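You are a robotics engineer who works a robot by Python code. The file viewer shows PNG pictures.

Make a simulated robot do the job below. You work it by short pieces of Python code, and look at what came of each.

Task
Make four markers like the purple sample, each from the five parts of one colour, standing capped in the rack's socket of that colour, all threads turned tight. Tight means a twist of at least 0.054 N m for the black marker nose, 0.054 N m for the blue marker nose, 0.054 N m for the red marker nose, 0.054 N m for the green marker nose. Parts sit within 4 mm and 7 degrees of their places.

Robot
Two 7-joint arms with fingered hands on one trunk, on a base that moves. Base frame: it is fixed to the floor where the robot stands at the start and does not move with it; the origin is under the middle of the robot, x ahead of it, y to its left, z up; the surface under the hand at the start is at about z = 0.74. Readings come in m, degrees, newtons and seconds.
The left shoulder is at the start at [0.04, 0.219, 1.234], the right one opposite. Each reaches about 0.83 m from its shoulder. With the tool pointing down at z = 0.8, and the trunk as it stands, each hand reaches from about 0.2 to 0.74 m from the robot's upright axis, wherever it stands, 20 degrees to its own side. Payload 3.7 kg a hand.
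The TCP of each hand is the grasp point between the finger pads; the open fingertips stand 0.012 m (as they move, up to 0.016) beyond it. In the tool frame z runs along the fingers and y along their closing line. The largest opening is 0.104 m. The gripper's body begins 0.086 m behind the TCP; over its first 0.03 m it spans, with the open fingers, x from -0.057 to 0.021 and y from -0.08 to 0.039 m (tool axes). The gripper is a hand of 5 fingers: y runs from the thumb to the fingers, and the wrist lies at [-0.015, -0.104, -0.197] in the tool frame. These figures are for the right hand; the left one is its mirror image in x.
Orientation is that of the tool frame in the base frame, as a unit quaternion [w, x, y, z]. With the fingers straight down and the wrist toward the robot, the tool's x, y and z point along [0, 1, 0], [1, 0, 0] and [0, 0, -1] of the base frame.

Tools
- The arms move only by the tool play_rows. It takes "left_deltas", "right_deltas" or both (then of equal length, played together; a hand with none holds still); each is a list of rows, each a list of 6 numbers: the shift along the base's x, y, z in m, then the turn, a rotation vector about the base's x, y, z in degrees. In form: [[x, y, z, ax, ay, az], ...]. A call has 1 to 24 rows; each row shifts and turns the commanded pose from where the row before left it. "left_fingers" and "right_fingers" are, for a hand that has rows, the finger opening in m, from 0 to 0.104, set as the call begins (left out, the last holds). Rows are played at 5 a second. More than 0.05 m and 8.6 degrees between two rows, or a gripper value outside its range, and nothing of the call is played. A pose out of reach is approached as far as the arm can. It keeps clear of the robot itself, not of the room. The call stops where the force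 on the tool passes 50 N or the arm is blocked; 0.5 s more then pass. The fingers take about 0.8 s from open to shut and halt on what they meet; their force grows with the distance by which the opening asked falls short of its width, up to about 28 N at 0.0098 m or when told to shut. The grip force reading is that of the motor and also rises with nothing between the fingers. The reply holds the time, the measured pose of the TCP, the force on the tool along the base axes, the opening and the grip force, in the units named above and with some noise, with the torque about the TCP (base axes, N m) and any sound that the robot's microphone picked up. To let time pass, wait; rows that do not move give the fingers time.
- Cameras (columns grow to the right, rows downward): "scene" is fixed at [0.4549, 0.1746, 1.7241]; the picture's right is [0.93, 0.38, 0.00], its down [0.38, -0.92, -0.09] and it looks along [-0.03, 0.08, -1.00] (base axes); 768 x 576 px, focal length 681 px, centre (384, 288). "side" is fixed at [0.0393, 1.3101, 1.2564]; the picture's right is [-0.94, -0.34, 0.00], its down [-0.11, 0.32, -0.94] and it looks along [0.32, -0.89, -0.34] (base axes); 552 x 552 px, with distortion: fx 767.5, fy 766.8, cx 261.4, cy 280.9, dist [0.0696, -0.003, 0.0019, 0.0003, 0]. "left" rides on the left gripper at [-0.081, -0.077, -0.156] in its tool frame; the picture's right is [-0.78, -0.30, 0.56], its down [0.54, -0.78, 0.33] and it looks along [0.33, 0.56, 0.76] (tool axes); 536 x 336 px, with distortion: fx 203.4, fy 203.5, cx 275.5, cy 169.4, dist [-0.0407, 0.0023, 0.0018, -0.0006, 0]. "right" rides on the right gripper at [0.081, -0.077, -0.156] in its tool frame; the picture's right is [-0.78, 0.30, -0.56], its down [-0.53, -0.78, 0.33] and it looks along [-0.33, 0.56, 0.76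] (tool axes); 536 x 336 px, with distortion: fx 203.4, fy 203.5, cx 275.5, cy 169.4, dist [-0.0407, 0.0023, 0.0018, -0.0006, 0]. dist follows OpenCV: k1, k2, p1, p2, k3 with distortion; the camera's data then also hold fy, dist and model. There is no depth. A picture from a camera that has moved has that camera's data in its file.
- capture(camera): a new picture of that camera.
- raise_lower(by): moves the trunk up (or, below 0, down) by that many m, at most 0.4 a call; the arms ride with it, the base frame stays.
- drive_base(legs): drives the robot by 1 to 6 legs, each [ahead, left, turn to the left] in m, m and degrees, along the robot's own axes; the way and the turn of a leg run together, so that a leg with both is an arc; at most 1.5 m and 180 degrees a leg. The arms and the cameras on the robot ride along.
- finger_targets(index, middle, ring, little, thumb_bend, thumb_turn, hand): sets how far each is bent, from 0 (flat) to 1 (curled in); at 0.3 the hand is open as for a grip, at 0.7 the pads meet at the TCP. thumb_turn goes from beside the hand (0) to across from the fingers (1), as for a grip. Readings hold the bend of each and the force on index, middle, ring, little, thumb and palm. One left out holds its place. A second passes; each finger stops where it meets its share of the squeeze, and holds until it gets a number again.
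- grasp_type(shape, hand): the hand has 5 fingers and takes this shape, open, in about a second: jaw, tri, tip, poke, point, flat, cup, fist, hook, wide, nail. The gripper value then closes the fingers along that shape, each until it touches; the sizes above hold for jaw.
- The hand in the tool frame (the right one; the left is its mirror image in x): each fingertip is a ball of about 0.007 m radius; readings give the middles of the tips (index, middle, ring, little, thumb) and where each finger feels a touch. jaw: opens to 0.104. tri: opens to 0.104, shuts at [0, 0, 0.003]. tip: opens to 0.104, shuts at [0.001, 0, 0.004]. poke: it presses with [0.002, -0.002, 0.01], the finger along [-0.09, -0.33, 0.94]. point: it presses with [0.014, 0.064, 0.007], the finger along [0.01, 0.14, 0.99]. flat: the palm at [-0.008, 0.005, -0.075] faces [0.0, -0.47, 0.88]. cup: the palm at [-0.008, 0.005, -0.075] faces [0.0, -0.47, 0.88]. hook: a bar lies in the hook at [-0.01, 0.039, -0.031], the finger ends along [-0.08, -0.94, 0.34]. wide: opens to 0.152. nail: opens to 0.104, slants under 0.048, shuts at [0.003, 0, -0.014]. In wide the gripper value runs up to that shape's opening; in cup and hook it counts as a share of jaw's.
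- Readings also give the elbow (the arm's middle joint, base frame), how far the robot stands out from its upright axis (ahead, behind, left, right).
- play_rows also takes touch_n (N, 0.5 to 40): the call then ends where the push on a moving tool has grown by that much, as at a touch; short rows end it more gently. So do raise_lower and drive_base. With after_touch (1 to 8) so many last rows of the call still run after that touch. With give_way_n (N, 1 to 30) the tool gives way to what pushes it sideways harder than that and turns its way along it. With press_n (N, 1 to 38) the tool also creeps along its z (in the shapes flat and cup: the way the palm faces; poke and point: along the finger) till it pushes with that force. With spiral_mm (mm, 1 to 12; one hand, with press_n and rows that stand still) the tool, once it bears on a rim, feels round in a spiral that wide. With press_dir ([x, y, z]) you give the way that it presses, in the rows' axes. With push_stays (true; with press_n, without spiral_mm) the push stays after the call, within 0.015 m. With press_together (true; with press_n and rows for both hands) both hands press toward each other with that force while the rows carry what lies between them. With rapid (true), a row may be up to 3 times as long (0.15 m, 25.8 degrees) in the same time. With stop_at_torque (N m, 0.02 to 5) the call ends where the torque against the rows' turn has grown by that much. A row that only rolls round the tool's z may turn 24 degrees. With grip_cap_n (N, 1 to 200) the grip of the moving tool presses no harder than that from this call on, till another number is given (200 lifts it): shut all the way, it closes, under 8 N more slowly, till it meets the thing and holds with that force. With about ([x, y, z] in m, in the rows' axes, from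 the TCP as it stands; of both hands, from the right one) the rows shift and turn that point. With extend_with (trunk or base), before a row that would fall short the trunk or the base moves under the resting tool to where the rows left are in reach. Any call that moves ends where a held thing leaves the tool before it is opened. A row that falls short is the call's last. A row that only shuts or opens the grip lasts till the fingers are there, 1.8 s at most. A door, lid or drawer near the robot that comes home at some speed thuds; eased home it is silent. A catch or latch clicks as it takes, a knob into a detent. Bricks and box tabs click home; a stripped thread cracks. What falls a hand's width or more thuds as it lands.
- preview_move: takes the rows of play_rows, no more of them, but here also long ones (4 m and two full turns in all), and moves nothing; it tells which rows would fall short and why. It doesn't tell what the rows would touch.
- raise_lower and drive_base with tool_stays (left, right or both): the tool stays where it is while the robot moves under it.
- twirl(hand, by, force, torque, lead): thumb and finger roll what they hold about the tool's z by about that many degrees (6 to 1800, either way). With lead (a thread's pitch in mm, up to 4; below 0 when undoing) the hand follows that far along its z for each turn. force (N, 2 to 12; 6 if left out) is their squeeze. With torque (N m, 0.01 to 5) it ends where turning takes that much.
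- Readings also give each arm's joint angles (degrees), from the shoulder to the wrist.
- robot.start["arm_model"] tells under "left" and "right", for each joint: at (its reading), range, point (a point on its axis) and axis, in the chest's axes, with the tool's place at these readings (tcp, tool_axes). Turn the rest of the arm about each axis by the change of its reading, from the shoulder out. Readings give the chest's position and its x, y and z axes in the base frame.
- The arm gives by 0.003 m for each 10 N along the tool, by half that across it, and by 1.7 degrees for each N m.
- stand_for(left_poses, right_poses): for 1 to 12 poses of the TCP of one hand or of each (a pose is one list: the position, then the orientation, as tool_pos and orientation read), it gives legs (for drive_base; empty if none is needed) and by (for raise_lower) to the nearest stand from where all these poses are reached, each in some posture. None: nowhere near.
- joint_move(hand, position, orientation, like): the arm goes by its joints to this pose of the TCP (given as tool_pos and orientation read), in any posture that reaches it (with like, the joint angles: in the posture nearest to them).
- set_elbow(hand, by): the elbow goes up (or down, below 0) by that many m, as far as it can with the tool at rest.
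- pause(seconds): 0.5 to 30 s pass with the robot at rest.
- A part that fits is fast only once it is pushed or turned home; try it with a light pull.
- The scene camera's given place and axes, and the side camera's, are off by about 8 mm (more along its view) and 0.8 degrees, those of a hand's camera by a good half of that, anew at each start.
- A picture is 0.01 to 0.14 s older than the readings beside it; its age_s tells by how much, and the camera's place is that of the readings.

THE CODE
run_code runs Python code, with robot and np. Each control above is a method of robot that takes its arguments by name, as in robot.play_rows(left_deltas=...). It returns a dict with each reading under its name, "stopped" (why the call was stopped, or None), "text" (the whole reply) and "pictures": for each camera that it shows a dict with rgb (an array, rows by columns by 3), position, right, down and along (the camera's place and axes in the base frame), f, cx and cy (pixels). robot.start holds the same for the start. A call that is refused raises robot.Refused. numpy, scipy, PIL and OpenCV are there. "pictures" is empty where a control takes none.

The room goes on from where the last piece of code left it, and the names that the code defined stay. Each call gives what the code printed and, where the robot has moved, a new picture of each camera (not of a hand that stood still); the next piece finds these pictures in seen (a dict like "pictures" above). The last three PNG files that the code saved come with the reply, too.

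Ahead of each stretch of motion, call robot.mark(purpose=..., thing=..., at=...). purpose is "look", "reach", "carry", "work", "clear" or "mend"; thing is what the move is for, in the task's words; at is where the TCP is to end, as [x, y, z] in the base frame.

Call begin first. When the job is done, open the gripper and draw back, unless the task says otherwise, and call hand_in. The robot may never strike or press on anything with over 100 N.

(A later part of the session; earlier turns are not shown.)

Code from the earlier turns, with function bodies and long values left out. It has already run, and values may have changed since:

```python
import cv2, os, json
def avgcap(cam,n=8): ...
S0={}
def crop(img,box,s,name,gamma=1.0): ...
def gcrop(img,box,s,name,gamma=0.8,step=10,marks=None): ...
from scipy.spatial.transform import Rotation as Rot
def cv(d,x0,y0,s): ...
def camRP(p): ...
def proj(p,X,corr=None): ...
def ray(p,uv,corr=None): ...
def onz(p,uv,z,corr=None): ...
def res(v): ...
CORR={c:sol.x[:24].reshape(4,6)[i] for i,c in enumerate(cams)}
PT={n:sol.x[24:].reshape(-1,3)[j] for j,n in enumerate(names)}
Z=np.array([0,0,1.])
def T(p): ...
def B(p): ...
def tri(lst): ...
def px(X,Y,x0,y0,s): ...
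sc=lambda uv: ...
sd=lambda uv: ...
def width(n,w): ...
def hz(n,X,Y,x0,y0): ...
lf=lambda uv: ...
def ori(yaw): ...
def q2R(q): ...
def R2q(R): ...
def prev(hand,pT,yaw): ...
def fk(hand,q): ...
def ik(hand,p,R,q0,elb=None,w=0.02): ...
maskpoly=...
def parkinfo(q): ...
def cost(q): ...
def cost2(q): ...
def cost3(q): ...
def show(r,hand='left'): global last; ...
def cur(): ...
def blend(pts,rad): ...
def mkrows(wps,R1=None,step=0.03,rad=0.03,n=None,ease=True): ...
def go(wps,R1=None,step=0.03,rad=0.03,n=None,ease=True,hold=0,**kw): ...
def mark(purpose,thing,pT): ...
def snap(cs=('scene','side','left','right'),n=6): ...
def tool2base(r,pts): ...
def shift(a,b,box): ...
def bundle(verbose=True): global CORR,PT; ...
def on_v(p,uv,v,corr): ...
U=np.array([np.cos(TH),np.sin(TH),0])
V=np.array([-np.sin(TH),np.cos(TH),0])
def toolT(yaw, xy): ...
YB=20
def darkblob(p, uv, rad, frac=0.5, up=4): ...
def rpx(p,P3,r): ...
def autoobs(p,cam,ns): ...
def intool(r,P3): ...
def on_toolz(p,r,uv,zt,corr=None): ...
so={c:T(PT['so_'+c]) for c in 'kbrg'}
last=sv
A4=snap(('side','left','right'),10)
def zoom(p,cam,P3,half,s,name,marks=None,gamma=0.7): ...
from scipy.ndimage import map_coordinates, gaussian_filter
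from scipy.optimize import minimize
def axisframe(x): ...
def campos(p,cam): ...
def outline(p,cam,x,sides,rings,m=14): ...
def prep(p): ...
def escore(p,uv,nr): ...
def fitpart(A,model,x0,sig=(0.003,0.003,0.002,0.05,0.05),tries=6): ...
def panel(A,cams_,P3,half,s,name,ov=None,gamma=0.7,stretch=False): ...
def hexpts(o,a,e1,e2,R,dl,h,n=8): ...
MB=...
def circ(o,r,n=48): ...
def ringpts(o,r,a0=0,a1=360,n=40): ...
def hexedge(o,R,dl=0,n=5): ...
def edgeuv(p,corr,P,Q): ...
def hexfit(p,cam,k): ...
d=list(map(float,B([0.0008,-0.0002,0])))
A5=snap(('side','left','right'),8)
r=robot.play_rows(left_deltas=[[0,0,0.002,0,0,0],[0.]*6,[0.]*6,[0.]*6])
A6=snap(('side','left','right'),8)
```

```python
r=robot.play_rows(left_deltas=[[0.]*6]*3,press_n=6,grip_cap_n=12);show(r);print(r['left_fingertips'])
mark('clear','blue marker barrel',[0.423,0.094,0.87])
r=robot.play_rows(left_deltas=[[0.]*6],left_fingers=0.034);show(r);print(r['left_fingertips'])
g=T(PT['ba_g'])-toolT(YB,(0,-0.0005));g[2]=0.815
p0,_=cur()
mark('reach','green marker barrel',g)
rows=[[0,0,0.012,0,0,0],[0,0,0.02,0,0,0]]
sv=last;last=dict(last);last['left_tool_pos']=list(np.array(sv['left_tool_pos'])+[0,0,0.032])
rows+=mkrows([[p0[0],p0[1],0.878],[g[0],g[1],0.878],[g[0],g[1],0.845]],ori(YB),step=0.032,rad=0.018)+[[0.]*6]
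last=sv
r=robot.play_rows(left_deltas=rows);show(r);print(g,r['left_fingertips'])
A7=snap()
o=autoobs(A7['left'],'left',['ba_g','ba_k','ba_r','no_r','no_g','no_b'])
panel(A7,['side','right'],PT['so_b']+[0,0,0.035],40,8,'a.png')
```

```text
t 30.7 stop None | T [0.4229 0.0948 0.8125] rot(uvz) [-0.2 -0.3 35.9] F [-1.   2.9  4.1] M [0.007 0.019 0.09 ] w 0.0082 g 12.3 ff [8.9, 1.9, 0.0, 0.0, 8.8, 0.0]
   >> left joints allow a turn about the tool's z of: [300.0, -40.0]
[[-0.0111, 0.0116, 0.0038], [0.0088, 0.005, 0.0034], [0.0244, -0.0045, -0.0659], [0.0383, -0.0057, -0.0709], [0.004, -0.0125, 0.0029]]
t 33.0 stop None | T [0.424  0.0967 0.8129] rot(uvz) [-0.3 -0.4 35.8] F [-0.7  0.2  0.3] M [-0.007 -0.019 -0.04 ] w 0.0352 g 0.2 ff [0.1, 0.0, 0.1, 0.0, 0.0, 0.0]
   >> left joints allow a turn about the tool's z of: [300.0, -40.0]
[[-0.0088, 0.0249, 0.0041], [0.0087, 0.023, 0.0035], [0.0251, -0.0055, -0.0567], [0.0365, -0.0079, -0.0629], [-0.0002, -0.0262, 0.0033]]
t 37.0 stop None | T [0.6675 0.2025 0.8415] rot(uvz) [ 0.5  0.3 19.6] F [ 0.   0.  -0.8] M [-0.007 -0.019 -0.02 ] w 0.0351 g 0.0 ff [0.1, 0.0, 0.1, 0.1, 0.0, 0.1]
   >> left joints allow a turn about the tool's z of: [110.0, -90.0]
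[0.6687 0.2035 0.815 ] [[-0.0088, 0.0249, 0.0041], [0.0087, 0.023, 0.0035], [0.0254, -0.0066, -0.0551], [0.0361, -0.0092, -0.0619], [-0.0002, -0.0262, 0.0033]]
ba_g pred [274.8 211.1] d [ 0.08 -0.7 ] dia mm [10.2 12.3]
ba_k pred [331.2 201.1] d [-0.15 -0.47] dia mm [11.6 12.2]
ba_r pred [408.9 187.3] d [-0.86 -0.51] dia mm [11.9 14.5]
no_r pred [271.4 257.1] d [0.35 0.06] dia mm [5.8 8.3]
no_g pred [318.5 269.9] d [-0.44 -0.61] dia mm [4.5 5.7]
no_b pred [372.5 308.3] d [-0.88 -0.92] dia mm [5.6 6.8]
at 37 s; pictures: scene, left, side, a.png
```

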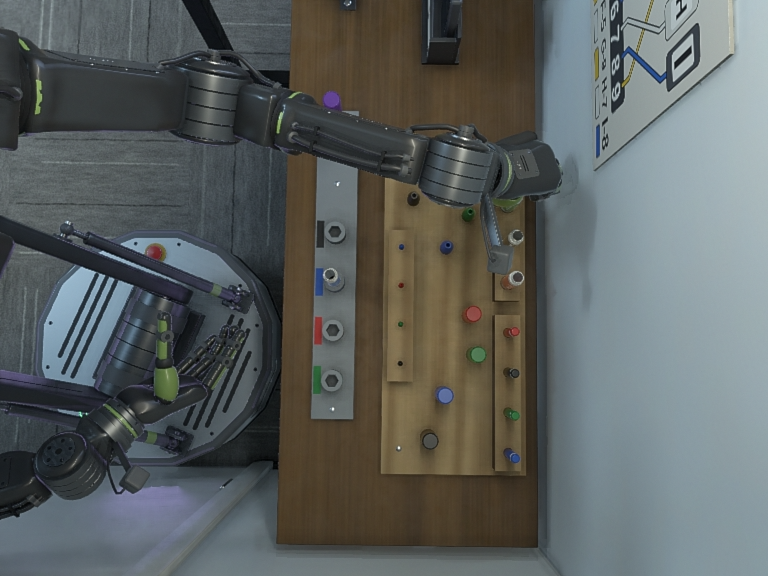

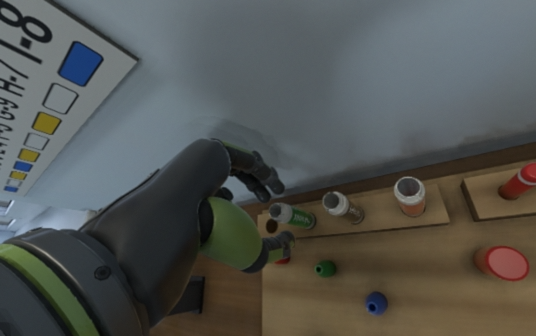

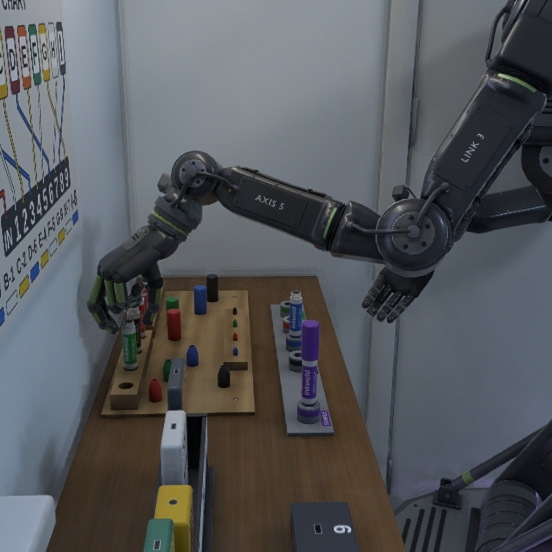

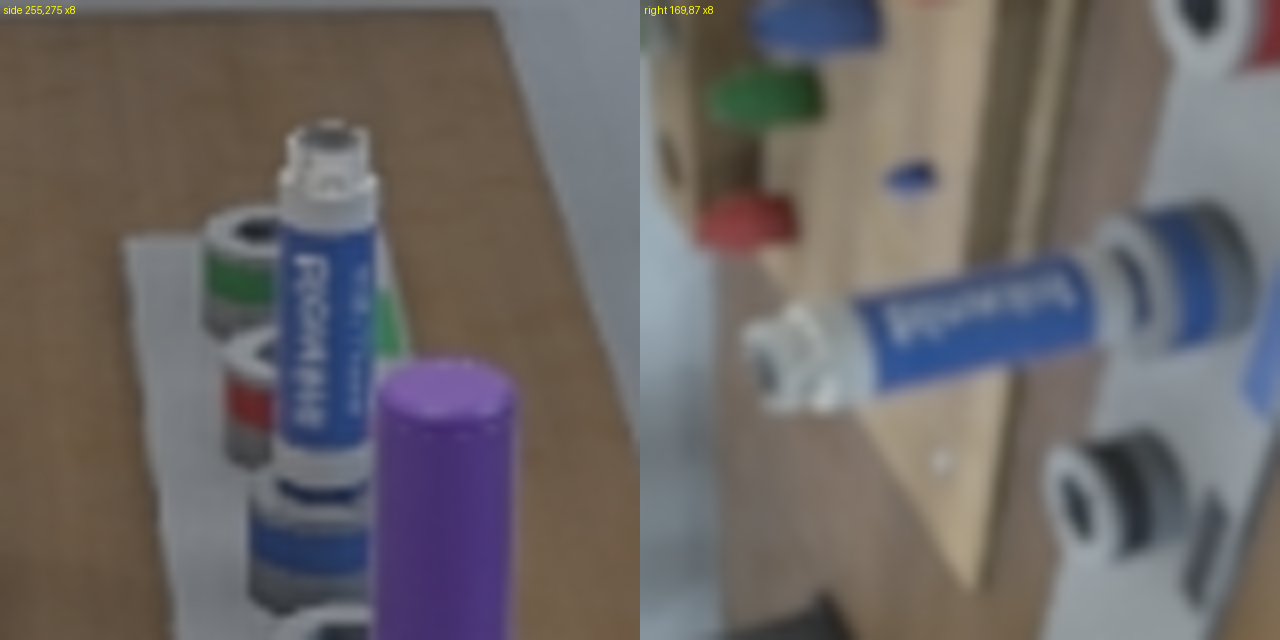

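```python
def seenpos(A,n,uv): return T(onz(A['left'],uv,PT[n][2],CORR['left']))
sp=[seenpos(A7,n,o[n])-T(PT[n]) for n in o];print(np.array(sp)*1000)
pos=T(PT['ba_g'])+np.mean(sp[:2],0)
g=pos-toolT(YB,(-0.0018,-0.0003));g[2]=0.815
r=go([g],ori(YB),n=4,hold=1);print(g)
r=robot.play_rows(left_deltas=[[0]*6],left_fingers=0.0,grip_cap_n=14);show(r);print(r['left_fingertips'])
A8=snap(('side','left'))
panel(A8,['side','left'],PT['ba_g']-[0,0,0.03],36,8,'a.png')
```

```text
[[ 0.645  -0.1084  0.    ]
 [ 0.4052  0.0733  0.    ]
 [ 0.4516  0.4082  0.    ]
 [-0.0825 -0.5362  0.    ]
 [ 0.5914  0.44    0.    ]
 [ 0.674   0.6271  0.    ]]
t 38.6 stop None | T [0.6692 0.2037 0.8156] rot(uvz) [-0.2  0.  19.7] F [-0.4 -0.2 -0.4] M [-0.032  0.002 -0.03 ] w 0.0351 g 0.1 ff [0.1, 0.0, 0.0, 0.1, 0.0, 0.0]
   >> left joints allow a turn about the tool's z of: [100.0, -80.0]
[0.6685 0.2051 0.815 ]
t 40.3 stop None | T [0.6693 0.2035 0.8156] rot(uvz) [-0.2  0.1 19.7] F [ 0.3 -0.  -0.1] M [-0.004 -0.009 -0.03 ] w 0.0082 g 11.9 ff [6.9, 6.9, 0.0, 0.0, 12.6, 0.1]
   >> left joints allow a turn about the tool's z of: [100.0, -80.0]
[[-0.01, 0.0081, 0.0034], [0.0091, 0.0105, 0.0041], [0.0253, -0.0068, -0.0598], [0.0357, -0.0082, -0.066], [0.0013, -0.0151, 0.0034]]
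at 40 s; pictures: scene, left, side, a.png
```

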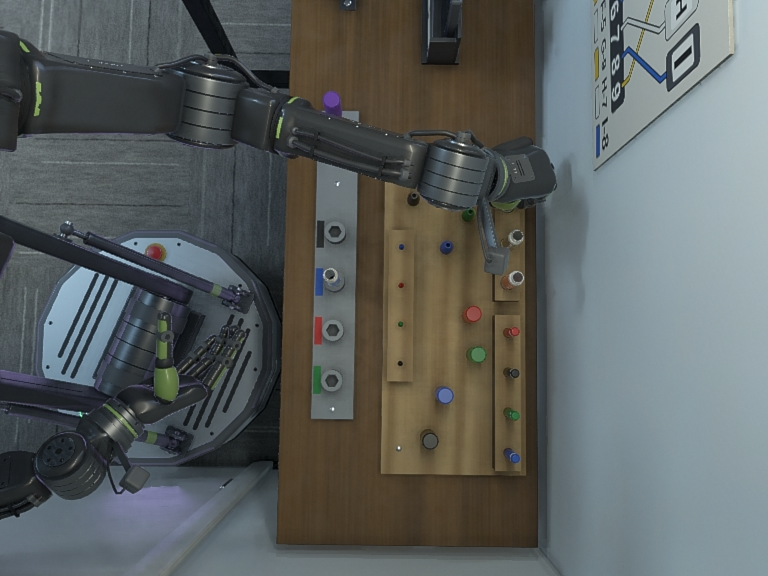

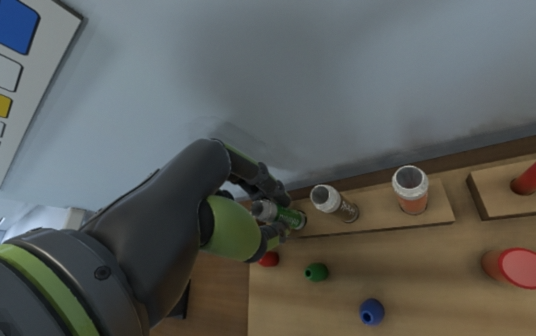

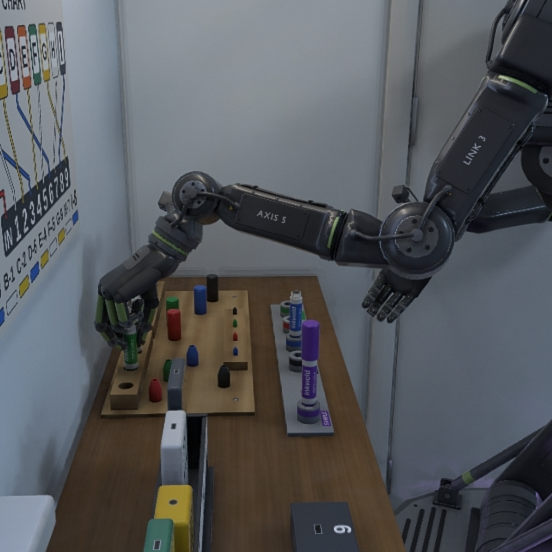

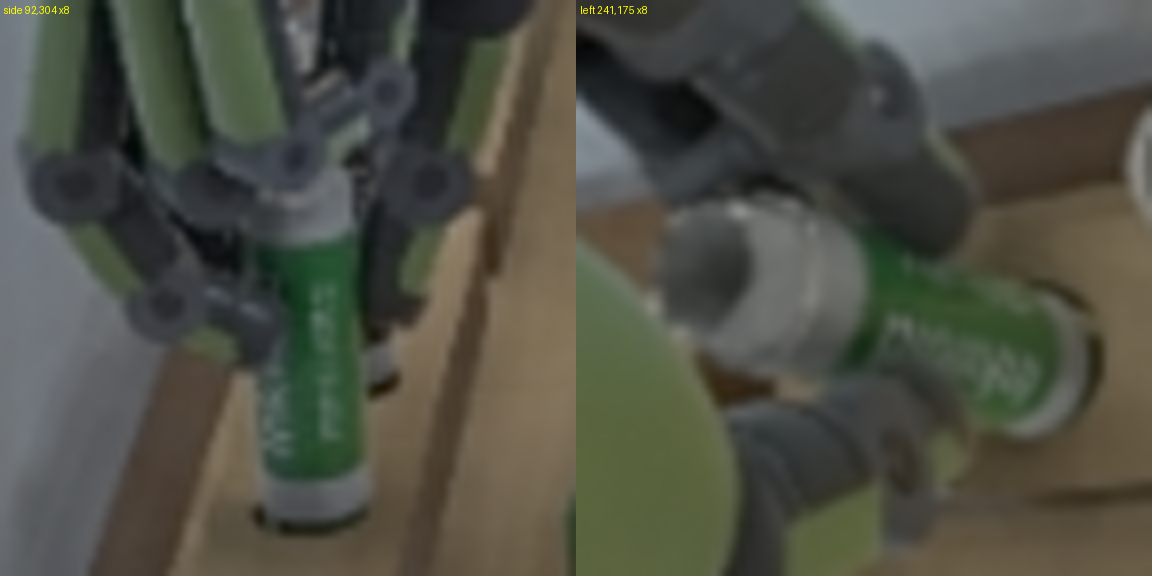

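```python
def lift_and_go(first,wps,R1,step=0.032,rad=0.02,hold=2,**kw):
    global last
    rows=[[0,0,float(d),0,0,0] for d in first]
    sv=last;last=dict(last);last['left_tool_pos']=list(np.array(sv['left_tool_pos'])+[0,0,sum(first)])
    rows+=mkrows(wps,R1,step=step,rad=rad)+[[0.]*6]*hold
    last=sv
    t=robot.preview_move(left_deltas=rows)['text']
    assert t.startswith('every row'),t
    r=robot.play_rows(left_deltas=rows,**kw);show(r);return r
def labelprof(p,cam,x,h0=0.034,h1=0.052):
    o,a,e1,e2=axisframe(x);d=T(campos(p,cam)-o);az0=np.degrees(np.arctan2(d[1],d[0]))
    az=az0+np.arange(-62,62.1,2);w=p['f32'].min(2);out=[]
    for an in np.radians(az):
        uv=proj(p,np.array([o+a*h+0.009*(e1*np.cos(an)+e2*np.sin(an)) for h in np.linspace(h0,h1,19)]),CORR[cam])
        out.append(map_coordinates(w,[uv[:,1],uv[:,0]],order=3).mean())
    return az,np.array(out)
def peaks(az,pr):
    res=[]
    for i in range(2,len(pr)-2):
        if pr[i]==pr[max(0,i-6):i+7].max():
            sl=slice(max(0,i-10),i+11);w=np.clip(pr[sl]-(0.5*pr[i]+0.5*pr.min()),0,None);res.append((round(float((az[sl]*w).sum()/w.sum()),1),round(float(pr[i]-pr.min()))))
    return res
xb=fitpart(A7,{c:([(0.025,0.009,0.08,0.009)],[(0.023,0.009,-60,60),(0.031,0.009,-60,60),(0.077,0.009,-60,60)]) for c in('side','right')},[so['b'][0],so['b'][1],0.7485,0,0]);print('blue seated',xb)
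for c in('side','right'): print('ref blue',c,peaks(*labelprof(A7[c],c,xb)))
xs=np.array([*T(PT['samp'])[:2],0.7485,0,0]);print('ref sample',peaks(*labelprof(A7['side'],'side',xs)))
x4=fitpart(A4,MB,[so['b'][0],so['b'][1],0.781,0,0])
for c in MB: print('A4',c,peaks(*labelprof(A4[c],c,x4)))
x6=fitpart(A6,MB,[so['b'][0],so['b'][1],0.750,0,0])
for c in MB: print('A6',c,peaks(*labelprof(A6[c],c,x6)))
p0,_=cur()
tg=np.array([so['g'][0]+0.0005,so['g'][1]+0.0015,0.842])
mark('carry','green marker barrel',[tg[0],tg[1],0.814])
r=lift_and_go([0.008,0.012,0.014],[p0+[0,0,0.055],np.array([tg[0]+0.015,tg[1]+0.015,0.868]),tg],ori(30));print(r['left_fingertips'],r['left_joint angles'])
A9=snap(('side','left','right'),10)
x=fitpart(A9,MB,[so['g'][0],so['g'][1],0.775,0,0]);print(x,'off mm',(x[:3]-so['g'])*1000,'tilt deg',np.degrees(x[3:]))
for c in MB: print(c,peaks(*labelprof(A9[c],c,x)))
ov={c:[((255,0,255),outline(A9[c],c,x,*MB[c])[0]),((255,255,0),proj(A9[c],np.vstack([circ(PT['so_g'],0.015),hexpts(PT['so_g'],Z,U,V,0.0094,0,0,4)]),CORR[c]))] for c in MB}
panel(A9,['side','left','right'],B(x[:3])+[0,0,0.025],34,8,'a.png',ov)
```

```text
blue seated [ 0.4241  0.0927  0.748  -0.0202 -0.0082]
ref blue side [(68.2, 41), (134.3, 18)]
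ref blue right [(-112.4, 39)]
ref sample [(69.3, 35), (131.4, 29)]
A4 side [(80.5, 30)]
A4 right [(-88.1, 43)]
A4 left [(-100.9, 38)]
A6 side [(72.1, 26)]
A6 right [(-108.2, 35)]
A6 left [(-107.5, 25)]
t 45.0 stop None | T [ 0.423  -0.0455  0.8415] rot(uvz) [ 0.1 -0.1 30.1] F [ 0.4  0.6 -0.1] M [-0.006  0.013  0.02 ] w 0.0077 g 14.1 ff [8.5, 8.7, 0.0, 0.0, 13.6, 0.0]
   >> left joints allow a turn about the tool's z of: [290.0, -10.0]
[[-0.01, 0.0081, 0.0034], [0.0091, 0.0105, 0.0041], [0.0244, -0.005, -0.0664], [0.0366, -0.0052, -0.0696], [0.0006, -0.0139, 0.0035]] [10.6, -1.7, -34.1, 107.2, -34.7, -109.8, 71.5]
[ 0.4224 -0.0472  0.7765 -0.0005  0.0294] off mm [-0.7214  0.4368  9.0009] tilt deg [-0.0269  1.6834]
side [(72.7, 34)]
right []
left [(-110.1, 25)]
at 45 s; pictures: scene, left, side, a.png
```

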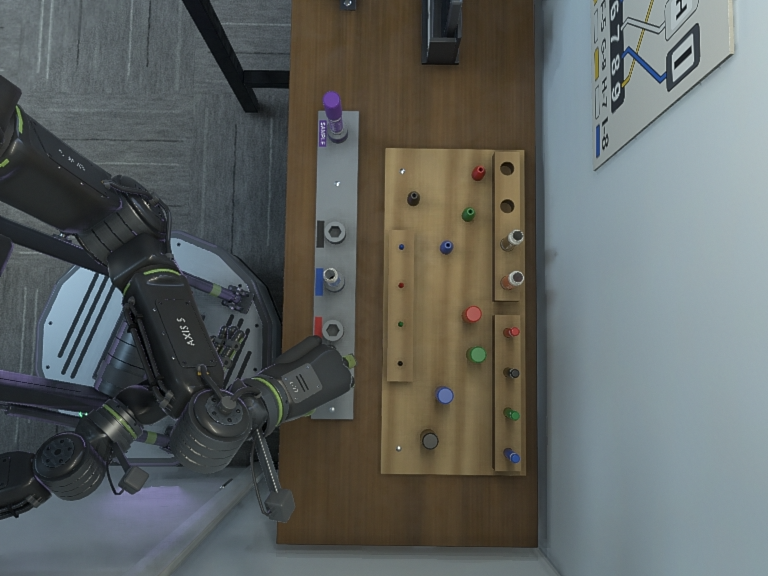

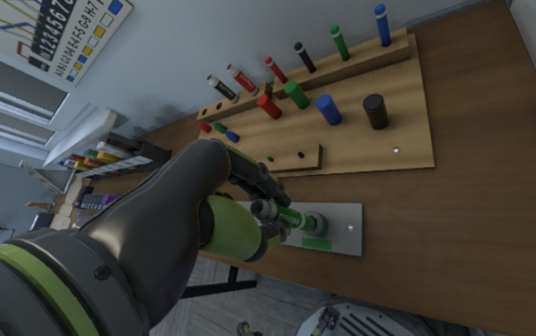

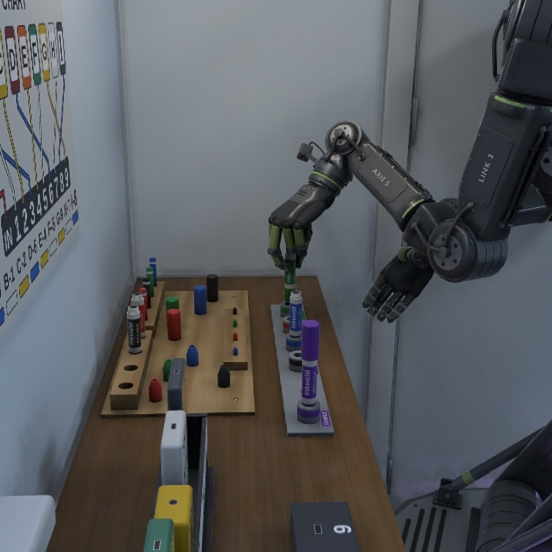

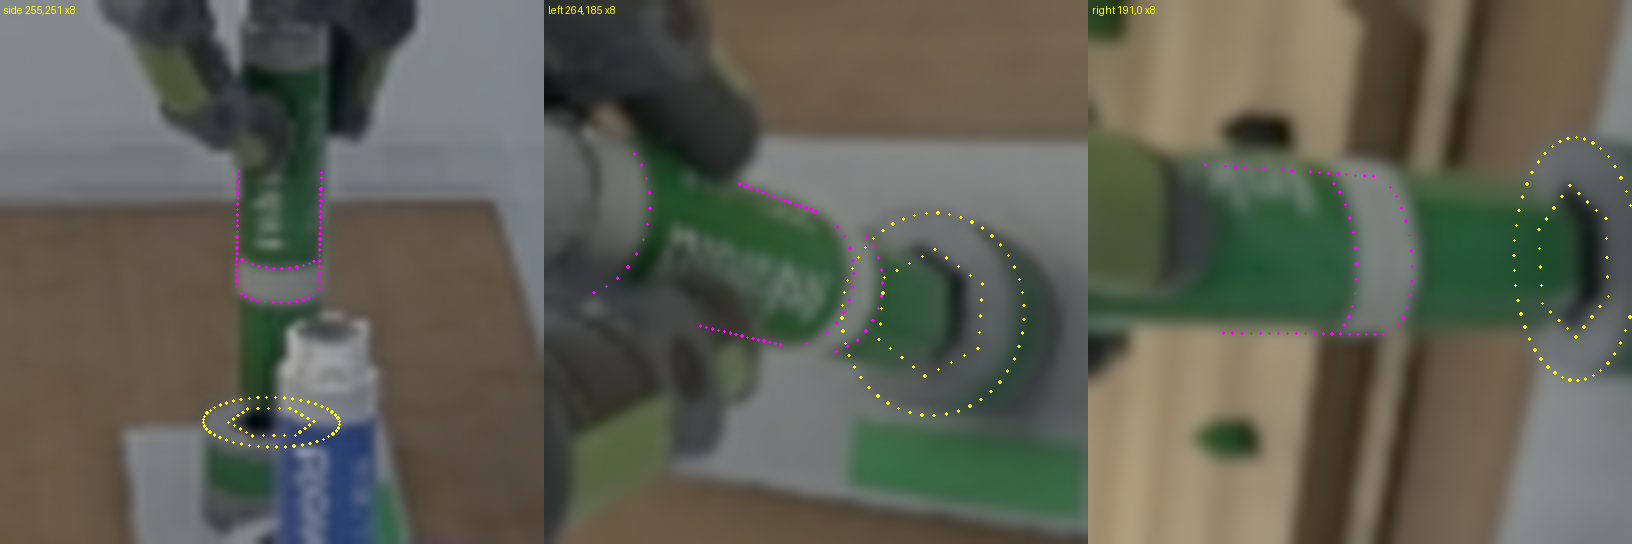

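```python
def seg(a,b,step=0.004,trim=0.001):
    a=B(np.array(a,float));b=B(np.array(b,float));L=np.linalg.norm(b-a);d=(b-a)/L
    t=np.linspace(trim,L-trim,max(2,int(L/step)));return a+t[:,None]*d,np.tile(d,(len(t),1))
def rect(u0,u1,v0,v1,z,step=0.003):
    L=[seg((u0,v0,z),(u1,v0,z),step),seg((u1,v0,z),(u1,v1,z),step),seg((u1,v1,z),(u0,v1,z),step),seg((u0,v1,z),(u0,v0,z),step)]
    return np.vstack([l[0] for l in L]),np.vstack([l[1] for l in L])
print({n:T(PT[n]) for n in('rLN','rLF','rRN','rRF','bLN','bRN')})
ZR=np.mean([PT[n][2] for n in('rLN','rLF','rRN','rRF')])
# colour patches, measured in the fixed scene camera
for k in 'kbrg':
    def f(y):
        return -escore(S0['scene'],*edgeuv(S0['scene'],CORR['scene'],*rect(so[k][0]+y[0]*1e-3,so[k][0]+y[1]*1e-3,so[k][1]+y[2]*1e-3,so[k][1]+y[3]*1e-3,ZR)))
    y0=np.array([-28,-17,-19,19.]);s=minimize(f,y0,method='Nelder-Mead',options=dict(initial_simplex=y0+np.vstack([np.zeros(4),np.eye(4)*0.8])));print(k,s.x.round(2))
def f(y): return -escore(S0['scene'],*edgeuv(S0['scene'],CORR['scene'],*rect(y[0]*1e-3,y[1]*1e-3,y[2]*1e-3,y[3]*1e-3,ZR)))
y0=np.array([393,453,-102.5,347.]);s=minimize(f,y0,method='Nelder-Mead',options=dict(initial_simplex=y0+np.vstack([np.zeros(4),np.eye(4)*0.8])));print('rack',s.x.round(2),ZR)
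```

```text
{'rLN': array([0.3931, 0.3478, 0.7451]), 'rLF': array([0.4531, 0.3482, 0.7452]), 'rRN': array([ 0.3932, -0.1023,  0.7451]), 'rRF': array([ 0.4531, -0.1024,  0.7451]), 'bLN': array([0.4933, 0.2928, 0.745 ]), 'bRN': array([ 0.4939, -0.1775,  0.7452])}
k [-27.5  -17.27 -19.79  19.42]
b [-27.57 -17.26 -19.87  19.99]
r [-27.51 -17.32 -19.71  19.29]
g [-27.72 -17.07 -19.82  19.53]
rack [ 393.12  453.24 -102.55  348.24] 0.7451170695039364
at 45 s; pictures: none, as the robot has not moved
```

```python
E=[rect(0.3931,0.4531,-0.1024,0.348,ZR,0.004)]
for k in 'kbrg':
    E.append(rect(0.4231-0.0276,0.4231-0.0172,so[k][1]-0.0198,so[k][1]+0.0196,ZR,0.002))
    E.append(ringpts(PT['so_'+k],0.015,n=48));E.append(hexedge(PT['so_'+k],0.0093,n=4))
E.append(seg((0.4936,-0.1775,0.745),(0.4934,0.2928,0.745)))
EP=np.vstack([e[0] for e in E]);EQ=np.vstack([e[1] for e in E])
LMASK=np.array([[0,225],[75,215],[150,168],[200,132],[240,136],[272,158],[292,190],[300,225],[296,258],[262,280],[205,275],[170,320],[160,340],[0,340]],np.float32)
def bake(p,cam,dv):
    # move the picture's nominal pose so that CORR[cam] still applies
    R,t=camRP(p);Rc=Rot.from_rotvec(CORR[cam][3:]).as_matrix()
    Rn=Rot.from_rotvec(dv[3:]).as_matrix()@R;tn=t+R@CORR[cam][:3]+dv[:3]-Rn@CORR[cam][:3]
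    q=dict(p);q.update(position=tn,right=Rn[:,0],down=Rn[:,1],along=Rn[:,2]);return q
def anchor(A,cam,P=None,Q=None,occl=(),verbose=True):
    p=A.get(cam+'_raw',A[cam]);A[cam+'_raw']=p;prep(p)
    P=EP if P is None else P;Q=EQ if Q is None else Q
    uv=proj(p,P,CORR[cam]);H,W=p['rgb'].shape[:2];R,t=camRP(p)
    ok=(uv[:,0]>4)&(uv[:,0]<W-5)&(uv[:,1]>4)&(uv[:,1]<H-5)&((P-t)@R[:,2]>0.05)
    ok&=np.abs(((P-t)@R[:,:2])/((P-t)@R[:,2])[:,None]).max(1)<1.7
    if cam=='left': ok&=np.array([cv2.pointPolygonTest(LMASK,(float(a),float(b)),False)<0 for a,b in uv])
    if cam=='right': ok&=np.array([cv2.pointPolygonTest(maskpoly,(float(a),float(b)),False)<0 for a,b in uv])
    c=campos(p,cam)
    for (u,v,z0,z1,rad) in occl:   # upright cylinders that hide edges
        o=B([u,v,0]);d=P-c;s=((o-c)[:2]@d[:,:2].T)/(d[:,:2]**2).sum(1);q=c+s[:,None]*d
        dist=np.linalg.norm(q[:,:2]-o[:2],axis=1);sl=np.abs(d[:,2])/np.linalg.norm(d[:,:2],axis=1)*np.sqrt(np.clip(rad**2-dist**2,0,None))
        ok&=~((dist<rad)&(q[:,2]+sl>z0)&(q[:,2]-sl<z1)&(s<1+rad/np.linalg.norm(d[:,:2],axis=1)*0.0))
    P=P[ok];Q=Q[ok];sg=np.array([0.001]*3+[np.radians(0.12)]*3)
    def f(y): return -escore(p,*edgeuv(bake(p,cam,y*sg),CORR[cam],P,Q))+6*(y@y)
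    s=minimize(f,np.zeros(6),method='Powell',options=dict(xtol=1e-2,ftol=1e-5,direc=np.eye(6)*0.4))
    A[cam]=bake(p,cam,s.x*sg)
    if verbose: print('anchor',cam,len(P),'d mm',(T(s.x[:3]*sg[:3])*1000).round(2),'deg',np.degrees(T(s.x[3:]*sg[3:])).round(2))
    return edgeuv(A[cam],CORR[cam],P,Q)[0]
RB=0.0095
MB={'side':([(0.023,RB,0.05,RB)],[(0.023,RB,-60,60),(0.031,RB,-60,60)]),
    'right':([(0.023,RB,0.046,RB)],[(0.023,RB,-60,60),(0.031,RB,-60,60)]),
    'left':([(0.031,RB,0.05,RB)],[(0.023,RB,-60,60),(0.031,RB,-60,60),(0.094,0.006,-180,180),(0.077,RB,-60,60)])}
def occ(extra=()):
    return [(so[k][0],so[k][1],0.7675,TOP[k],0.012) for k in 'kbrg' if TOP[k]>0.77]+[(0.423,0.3135,0.745,0.8825,0.016)]+[(so[k][0],so[k][1],0.745,0.766,0.0145) for k in 'kbrg']+list(extra)
TOP=dict(k=0.7675,b=0.8424,r=0.7675,g=0.7675)
def measure_barrel(A,k,z0):
    ex=[(so[k][0],so[k][1],z0,0.9,0.012)];e={c:anchor(A,c,occl=occ(ex)) for c in('left','right')}
    x=fitpart(A,MB,[so[k][0],so[k][1],z0,0,0]);print('off mm',((x[:3]-so[k])*1000).round(2),'tilt deg',np.degrees(x[3:]).round(2))
    for c in MB: print(c,peaks(*labelprof(A[c],c,x)))
    ov={c:[((255,0,255),outline(A[c],c,x,*MB[c])[0]),((255,255,0),e.get(c,proj(A[c],circ(PT['so_'+k],0.015),CORR[c])))] for c in MB}
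    panel(A,['side','left','right'],B(x[:3])+[0,0,0.02],34,8,'a.png',ov);return x
x=measure_barrel(A9,'g',0.776)
```

```text
anchor left 198 d mm [-0.74 -1.49 -0.21] deg [-0.11  0.05  0.02]
anchor right 647 d mm [ 0.2   0.37 -0.5 ] deg [-0.02 -0.01 -0.01]
off mm [-1.32 -0.11  8.99] tilt deg [-0.29  0.82]
side [(68.1, 34)]
right [(-106.2, 40)]
left [(-110.1, 28)]
at 45 s; pictures: a.png
```

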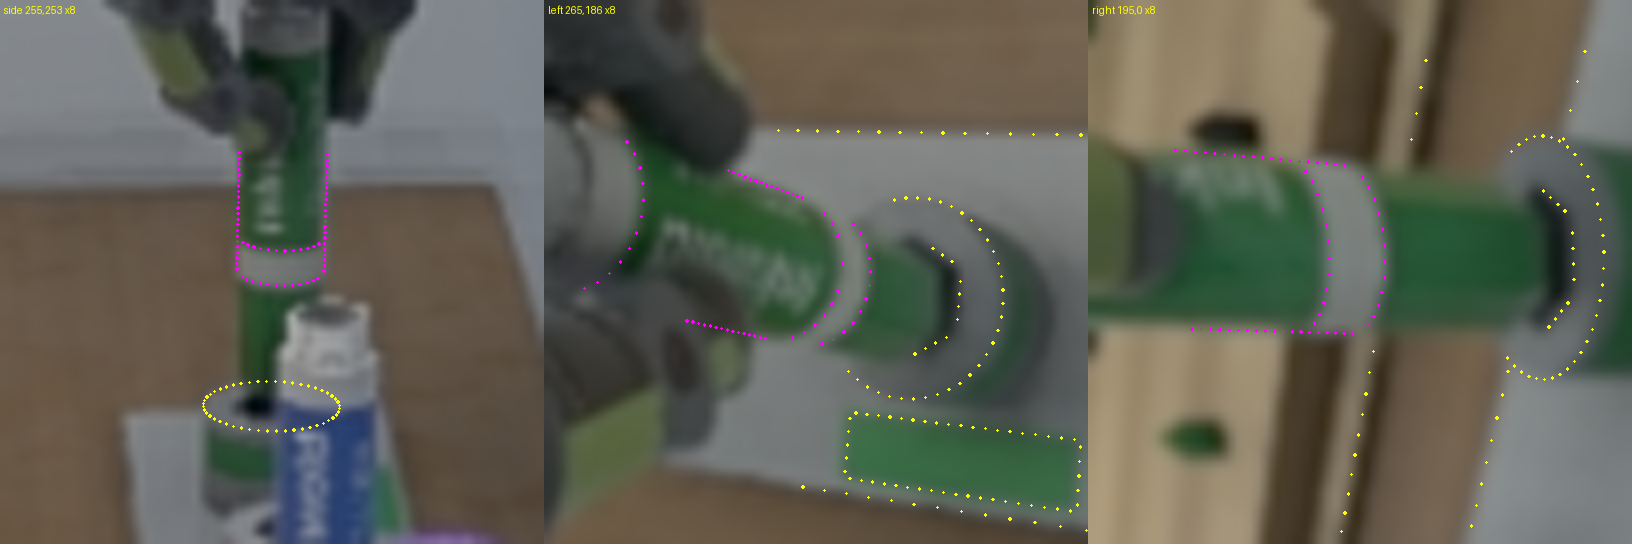

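```python
def seat(dxy,n,press,yaw=0.,dz=0.,**kw):
    d=[float(v) for v in B([dxy[0],dxy[1],dz])]
    r=robot.play_rows(left_deltas=[d+[0,0,float(yaw)]]+[[0.]*6]*n,press_n=press,**kw);show(r);print(r['left_fingertips']);return r
r=seat(so['g'][:2]-x[:2],10,6,yaw=-1)
A10=snap(('side','left','right'),8)
panel(A10,['side','left','right'],PT['so_g']+[0,0,0.02],34,8,'a.png')
```

```text
t 47.6 stop None | T [ 0.4252 -0.0458  0.815 ] rot(uvz) [ 0.1 -0.1 29.2] F [-0.2  1.5  1.8] M [ 0.013  0.006 -0.02 ] w 0.0077 g 13.7 ff [8.5, 9.3, 0.0, 0.1, 14.0, 0.1]
   >> left joints allow a turn about the tool's z of: [290.0, -20.0]
[[-0.01, 0.0081, 0.0034], [0.0091, 0.0105, 0.0041], [0.0244, -0.005, -0.0664], [0.0366, -0.0052, -0.0696], [0.0006, -0.0139, 0.0035]]
at 48 s; pictures: scene, left, side, a.png
```

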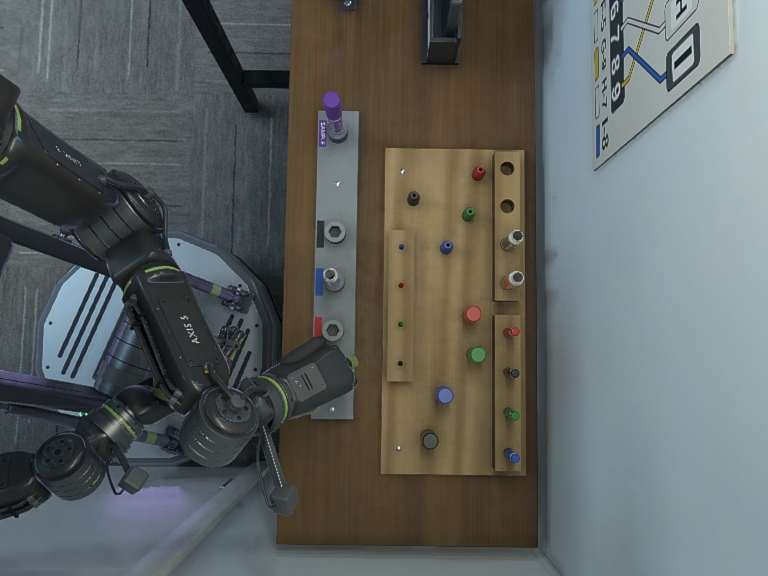

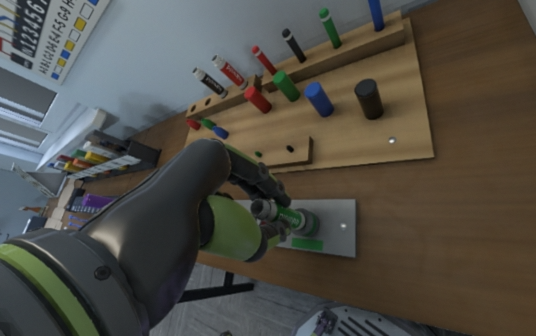

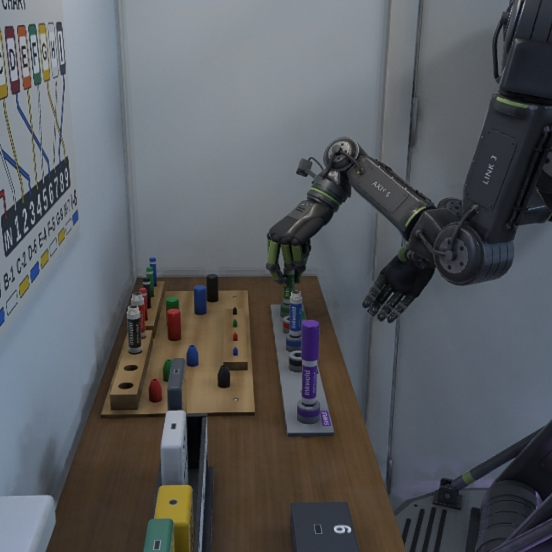

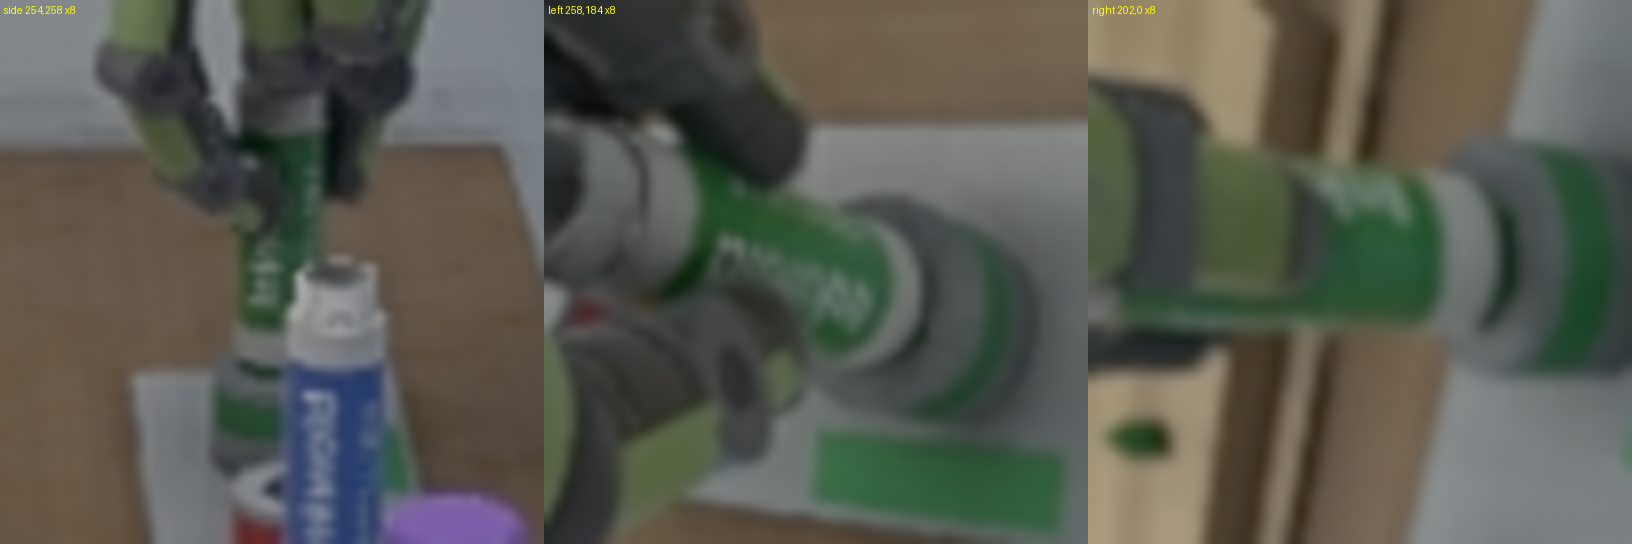

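```python
r=robot.play_rows(left_deltas=[[0.]*6]*2,press_n=6);show(r)
TOP['g']=0.8424
def release(thing,w):
    p0,_=cur();mark('clear',thing,p0+[0,0,0.05])
    r=robot.play_rows(left_deltas=[[0.]*6],left_fingers=w);show(r)
def goto_barrel(k,name):
    g=T(PT['ba_'+k])-toolT(YB,(-0.0015,-0.0003));g[2]=0.815;p0,_=cur()
    mark('reach',name+' marker barrel',g)
    r=lift_and_go([0.012,0.02],[[p0[0],p0[1],0.878],[g[0],g[1],0.878],[g[0],g[1],0.846]],ori(YB),rad=0.018);print(g)
release('green marker barrel',0.034)
goto_barrel('k','black')
A7=snap()
o=autoobs(A7['left'],'left',['ba_k','ba_r','no_g','no_b'])
panel(A7,['side','right'],PT['so_g']+[0,0,0.035],40,8,'a.png')
```

```text
t 48.1 stop None | T [ 0.4255 -0.0463  0.8145] rot(uvz) [ 0.  -0.3 29.2] F [-0.7  0.3  4.9] M [ 0.039  0.017 -0.01 ] w 0.0078 g 13.6 ff [10.7, 11.3, 0.1, 0.0, 14.6, 0.0]
   >> left joints allow a turn about the tool's z of: [290.0, -20.0]
t 50.0 stop None | T [ 0.4255 -0.0479  0.8153] rot(uvz) [ 0.1 -0.1 29.2] F [-0.2 -0.3  0.7] M [-0.007 -0.019  0.01 ] w 0.0328 g 0.1 ff [0.0, 0.1, 0.0, 0.0, 0.0, 0.0]
   >> left joints allow a turn about the tool's z of: [290.0, -20.0]
t 54.5 stop None | T [0.6683 0.1523 0.844 ] rot(uvz) [-0.2 -0.1 20.2] F [-0.1 -0.3  0.1] M [0.022 0.002 0.   ] w 0.0328 g 0.1 ff [0.0, 0.0, 0.1, 0.1, 0.0, 0.0]
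   >> left joints allow a turn about the tool's z of: [110.0, -80.0]
[0.6682 0.1498 0.815 ]
ba_k pred [280.1 210.2] d [0.19 0.88] dia mm [10.5 12.5]
ba_r pred [338.2 201. ] d [0.03 0.75] dia mm [11.9 12.5]
no_g pred [278.6 269.8] d [-0.02  0.33] dia mm [4.  5.5]
no_b pred [319.2 304.4] d [-0.15  0.27] dia mm [4.5 5.6]
at 55 s; pictures: scene, left, side, a.png
```

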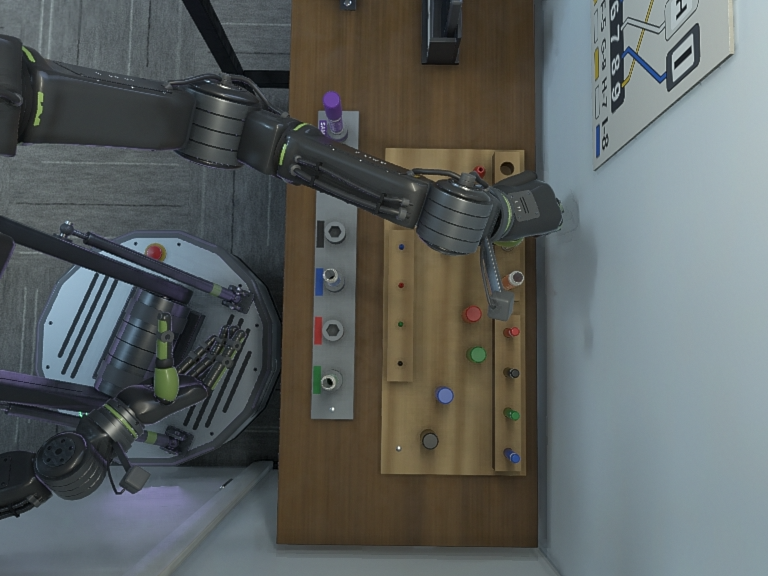

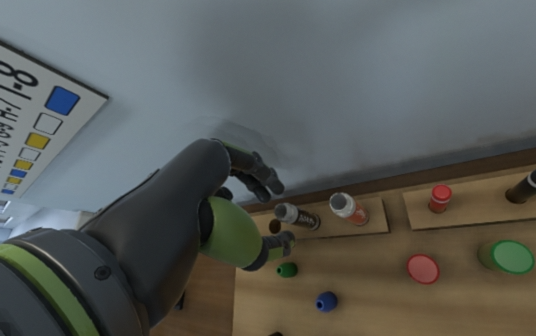

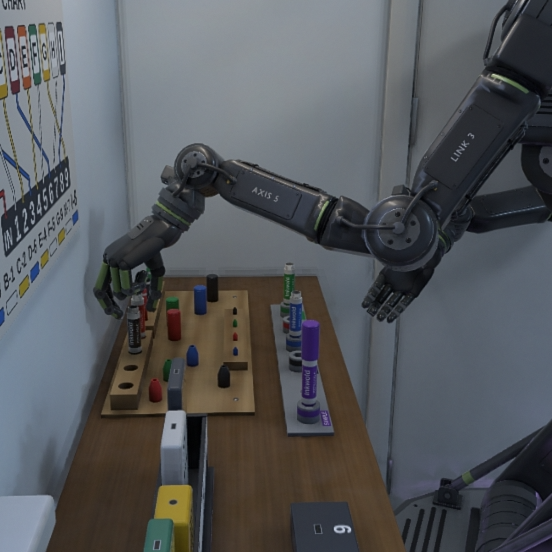

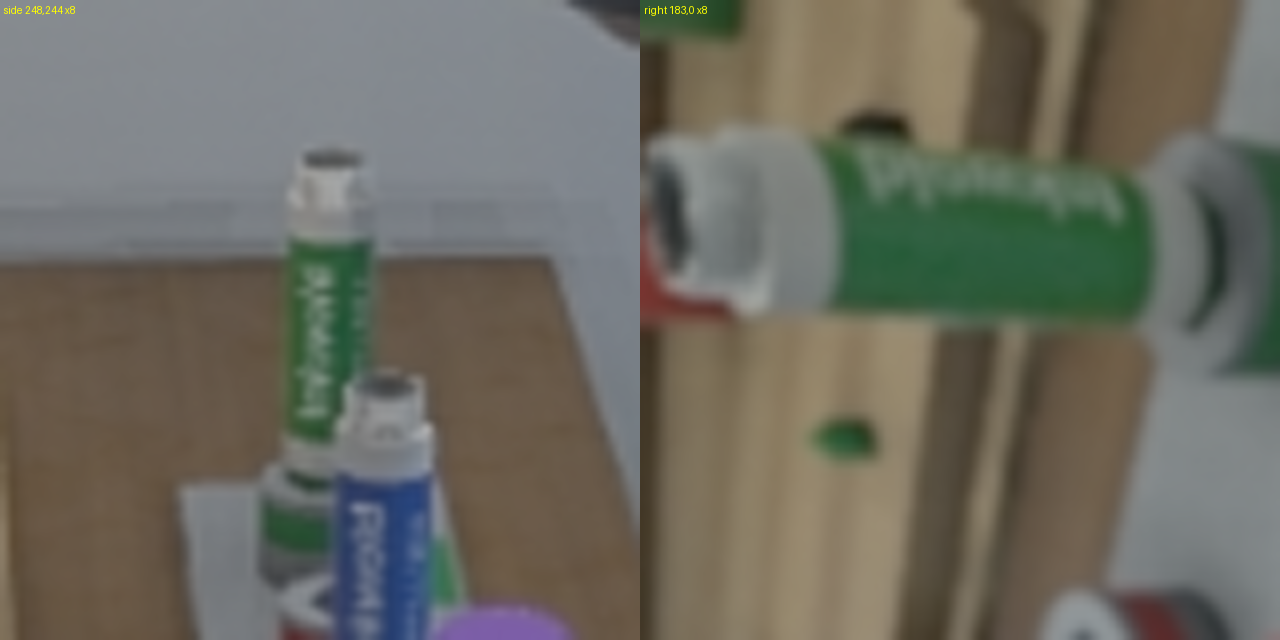

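```python
def pick_barrel(k,name,A,o):
    sp=[seenpos(A,n,o[n])-T(PT[n]) for n in o];print((np.array(sp)*1000).round(2)[:,:2].tolist())
    pos=T(PT['ba_'+k])+sp[0]
    g=pos-toolT(YB,(-0.0012,-0.0003));g[2]=0.815
    r=go([g],ori(YB),n=4);print(g)
    r=robot.play_rows(left_deltas=[[0]*6],left_fingers=0.0,grip_cap_n=14);show(r);print(r['left_fingertips'])
    assert r['left_finger forces'][4]>3
    A8=snap(('side','left'));p0,_=cur()
    x=fitpart(A8,{c:MB[c] for c in('side','left')},[pos[0],pos[1],0.7485,0,0])
    pk=peaks(*labelprof(A8['left'],'left',x));print('label',pk,peaks(*labelprof(A8['side'],'side',x)))
    az=max(pk,key=lambda t:t[1])[0] if pk else -120
    yaw=float(np.clip(YB+0.6*(-111-az),8,32));print('yaw',yaw)
    tg=np.array([so[k][0]+0.001,so[k][1]+0.0015,0.842])
    mark('carry',name+' marker barrel',[tg[0],tg[1],0.814])
    dirv=(p0-tg)*[1,1,0];dirv/=np.linalg.norm(dirv)
    r=lift_and_go([0.008,0.012,0.014],[p0+[0,0,0.055],tg+dirv*0.02+[0,0,0.026],tg],ori(yaw));print(r['left_fingertips'],r['left_joint angles'])
    A9=snap(('side','left','right'),10)
    return A9,measure_barrel(A9,k,0.776)
A9,x=pick_barrel('k','black',A7,o)
```

```text
[[-0.86, -0.19], [-0.61, 0.06], [-0.36, 0.03], [-0.25, 0.19]]
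t 55.7 stop None | T [0.6658 0.149  0.8149] rot(uvz) [-0.2  0.1 19.6] F [0.4 0.9 0.8] M [-0.015 -0.037  0.   ] w 0.0328 g 0.1 ff [0.0, 0.0, 0.0, 0.1, 0.1, 0.0]
   >> left joints allow a turn about the tool's z of: [110.0, -80.0]
[0.6674 0.1493 0.815 ]
t 57.0 stop None | T [0.666  0.149  0.8152] rot(uvz) [-0.2  0.1 19.6] F [-0.6  0.2 -0.4] M [-0.007 -0.019  0.   ] w 0.0101 g 9.9 ff [3.4, 1.4, 0.0, 0.0, 4.8, 0.1]
   >> left joints allow a turn about the tool's z of: [110.0, -80.0]
[[-0.0098, 0.0115, 0.0043], [0.009, 0.011, 0.0039], [0.0247, -0.0066, -0.0557], [0.0356, -0.0078, -0.0622], [-0.0005, -0.0151, 0.0036]]
label [(-160.1, 16), (-104.9, 29)] [(67.0, 28), (131.6, 16)]
yaw 16.340000000000003
t 61.1 stop None | T [0.4256 0.1639 0.8385] rot(uvz) [ 0.4 -0.3 16.6] F [ 0.8  0.4 -0.4] M [0.065 0.028 0.04 ] w 0.0083 g 13.8 ff [8.4, 6.8, 0.1, 0.1, 12.6, 0.0]
   >> left joints allow a turn about the tool's z of: [270.0, -60.0]
[[-0.0091, 0.0115, 0.0058], [0.0083, 0.0115, 0.0039], [0.0251, -0.0051, -0.0655], [0.0369, -0.0047, -0.0709], [-0.0001, -0.0138, 0.0032]] [-16.1, 24.2, -5.1, 131.9, -8.4, -89.6, 53.1]
anchor left 460 d mm [ 0.18 -1.44  0.05] deg [-0.1   0.01 -0.01]
anchor right 619 d mm [ 0.35 -0.24  0.39] deg [-0.03 -0.03 -0.02]
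off mm [1.83 0.58 5.95] tilt deg [ 0.26 -0.52]
side [(49.5, 37), (130.9, 40)]
right [(-123.9, 40)]
left [(-123.5, 33)]
at 61 s; pictures: scene, left, side, a.png
```

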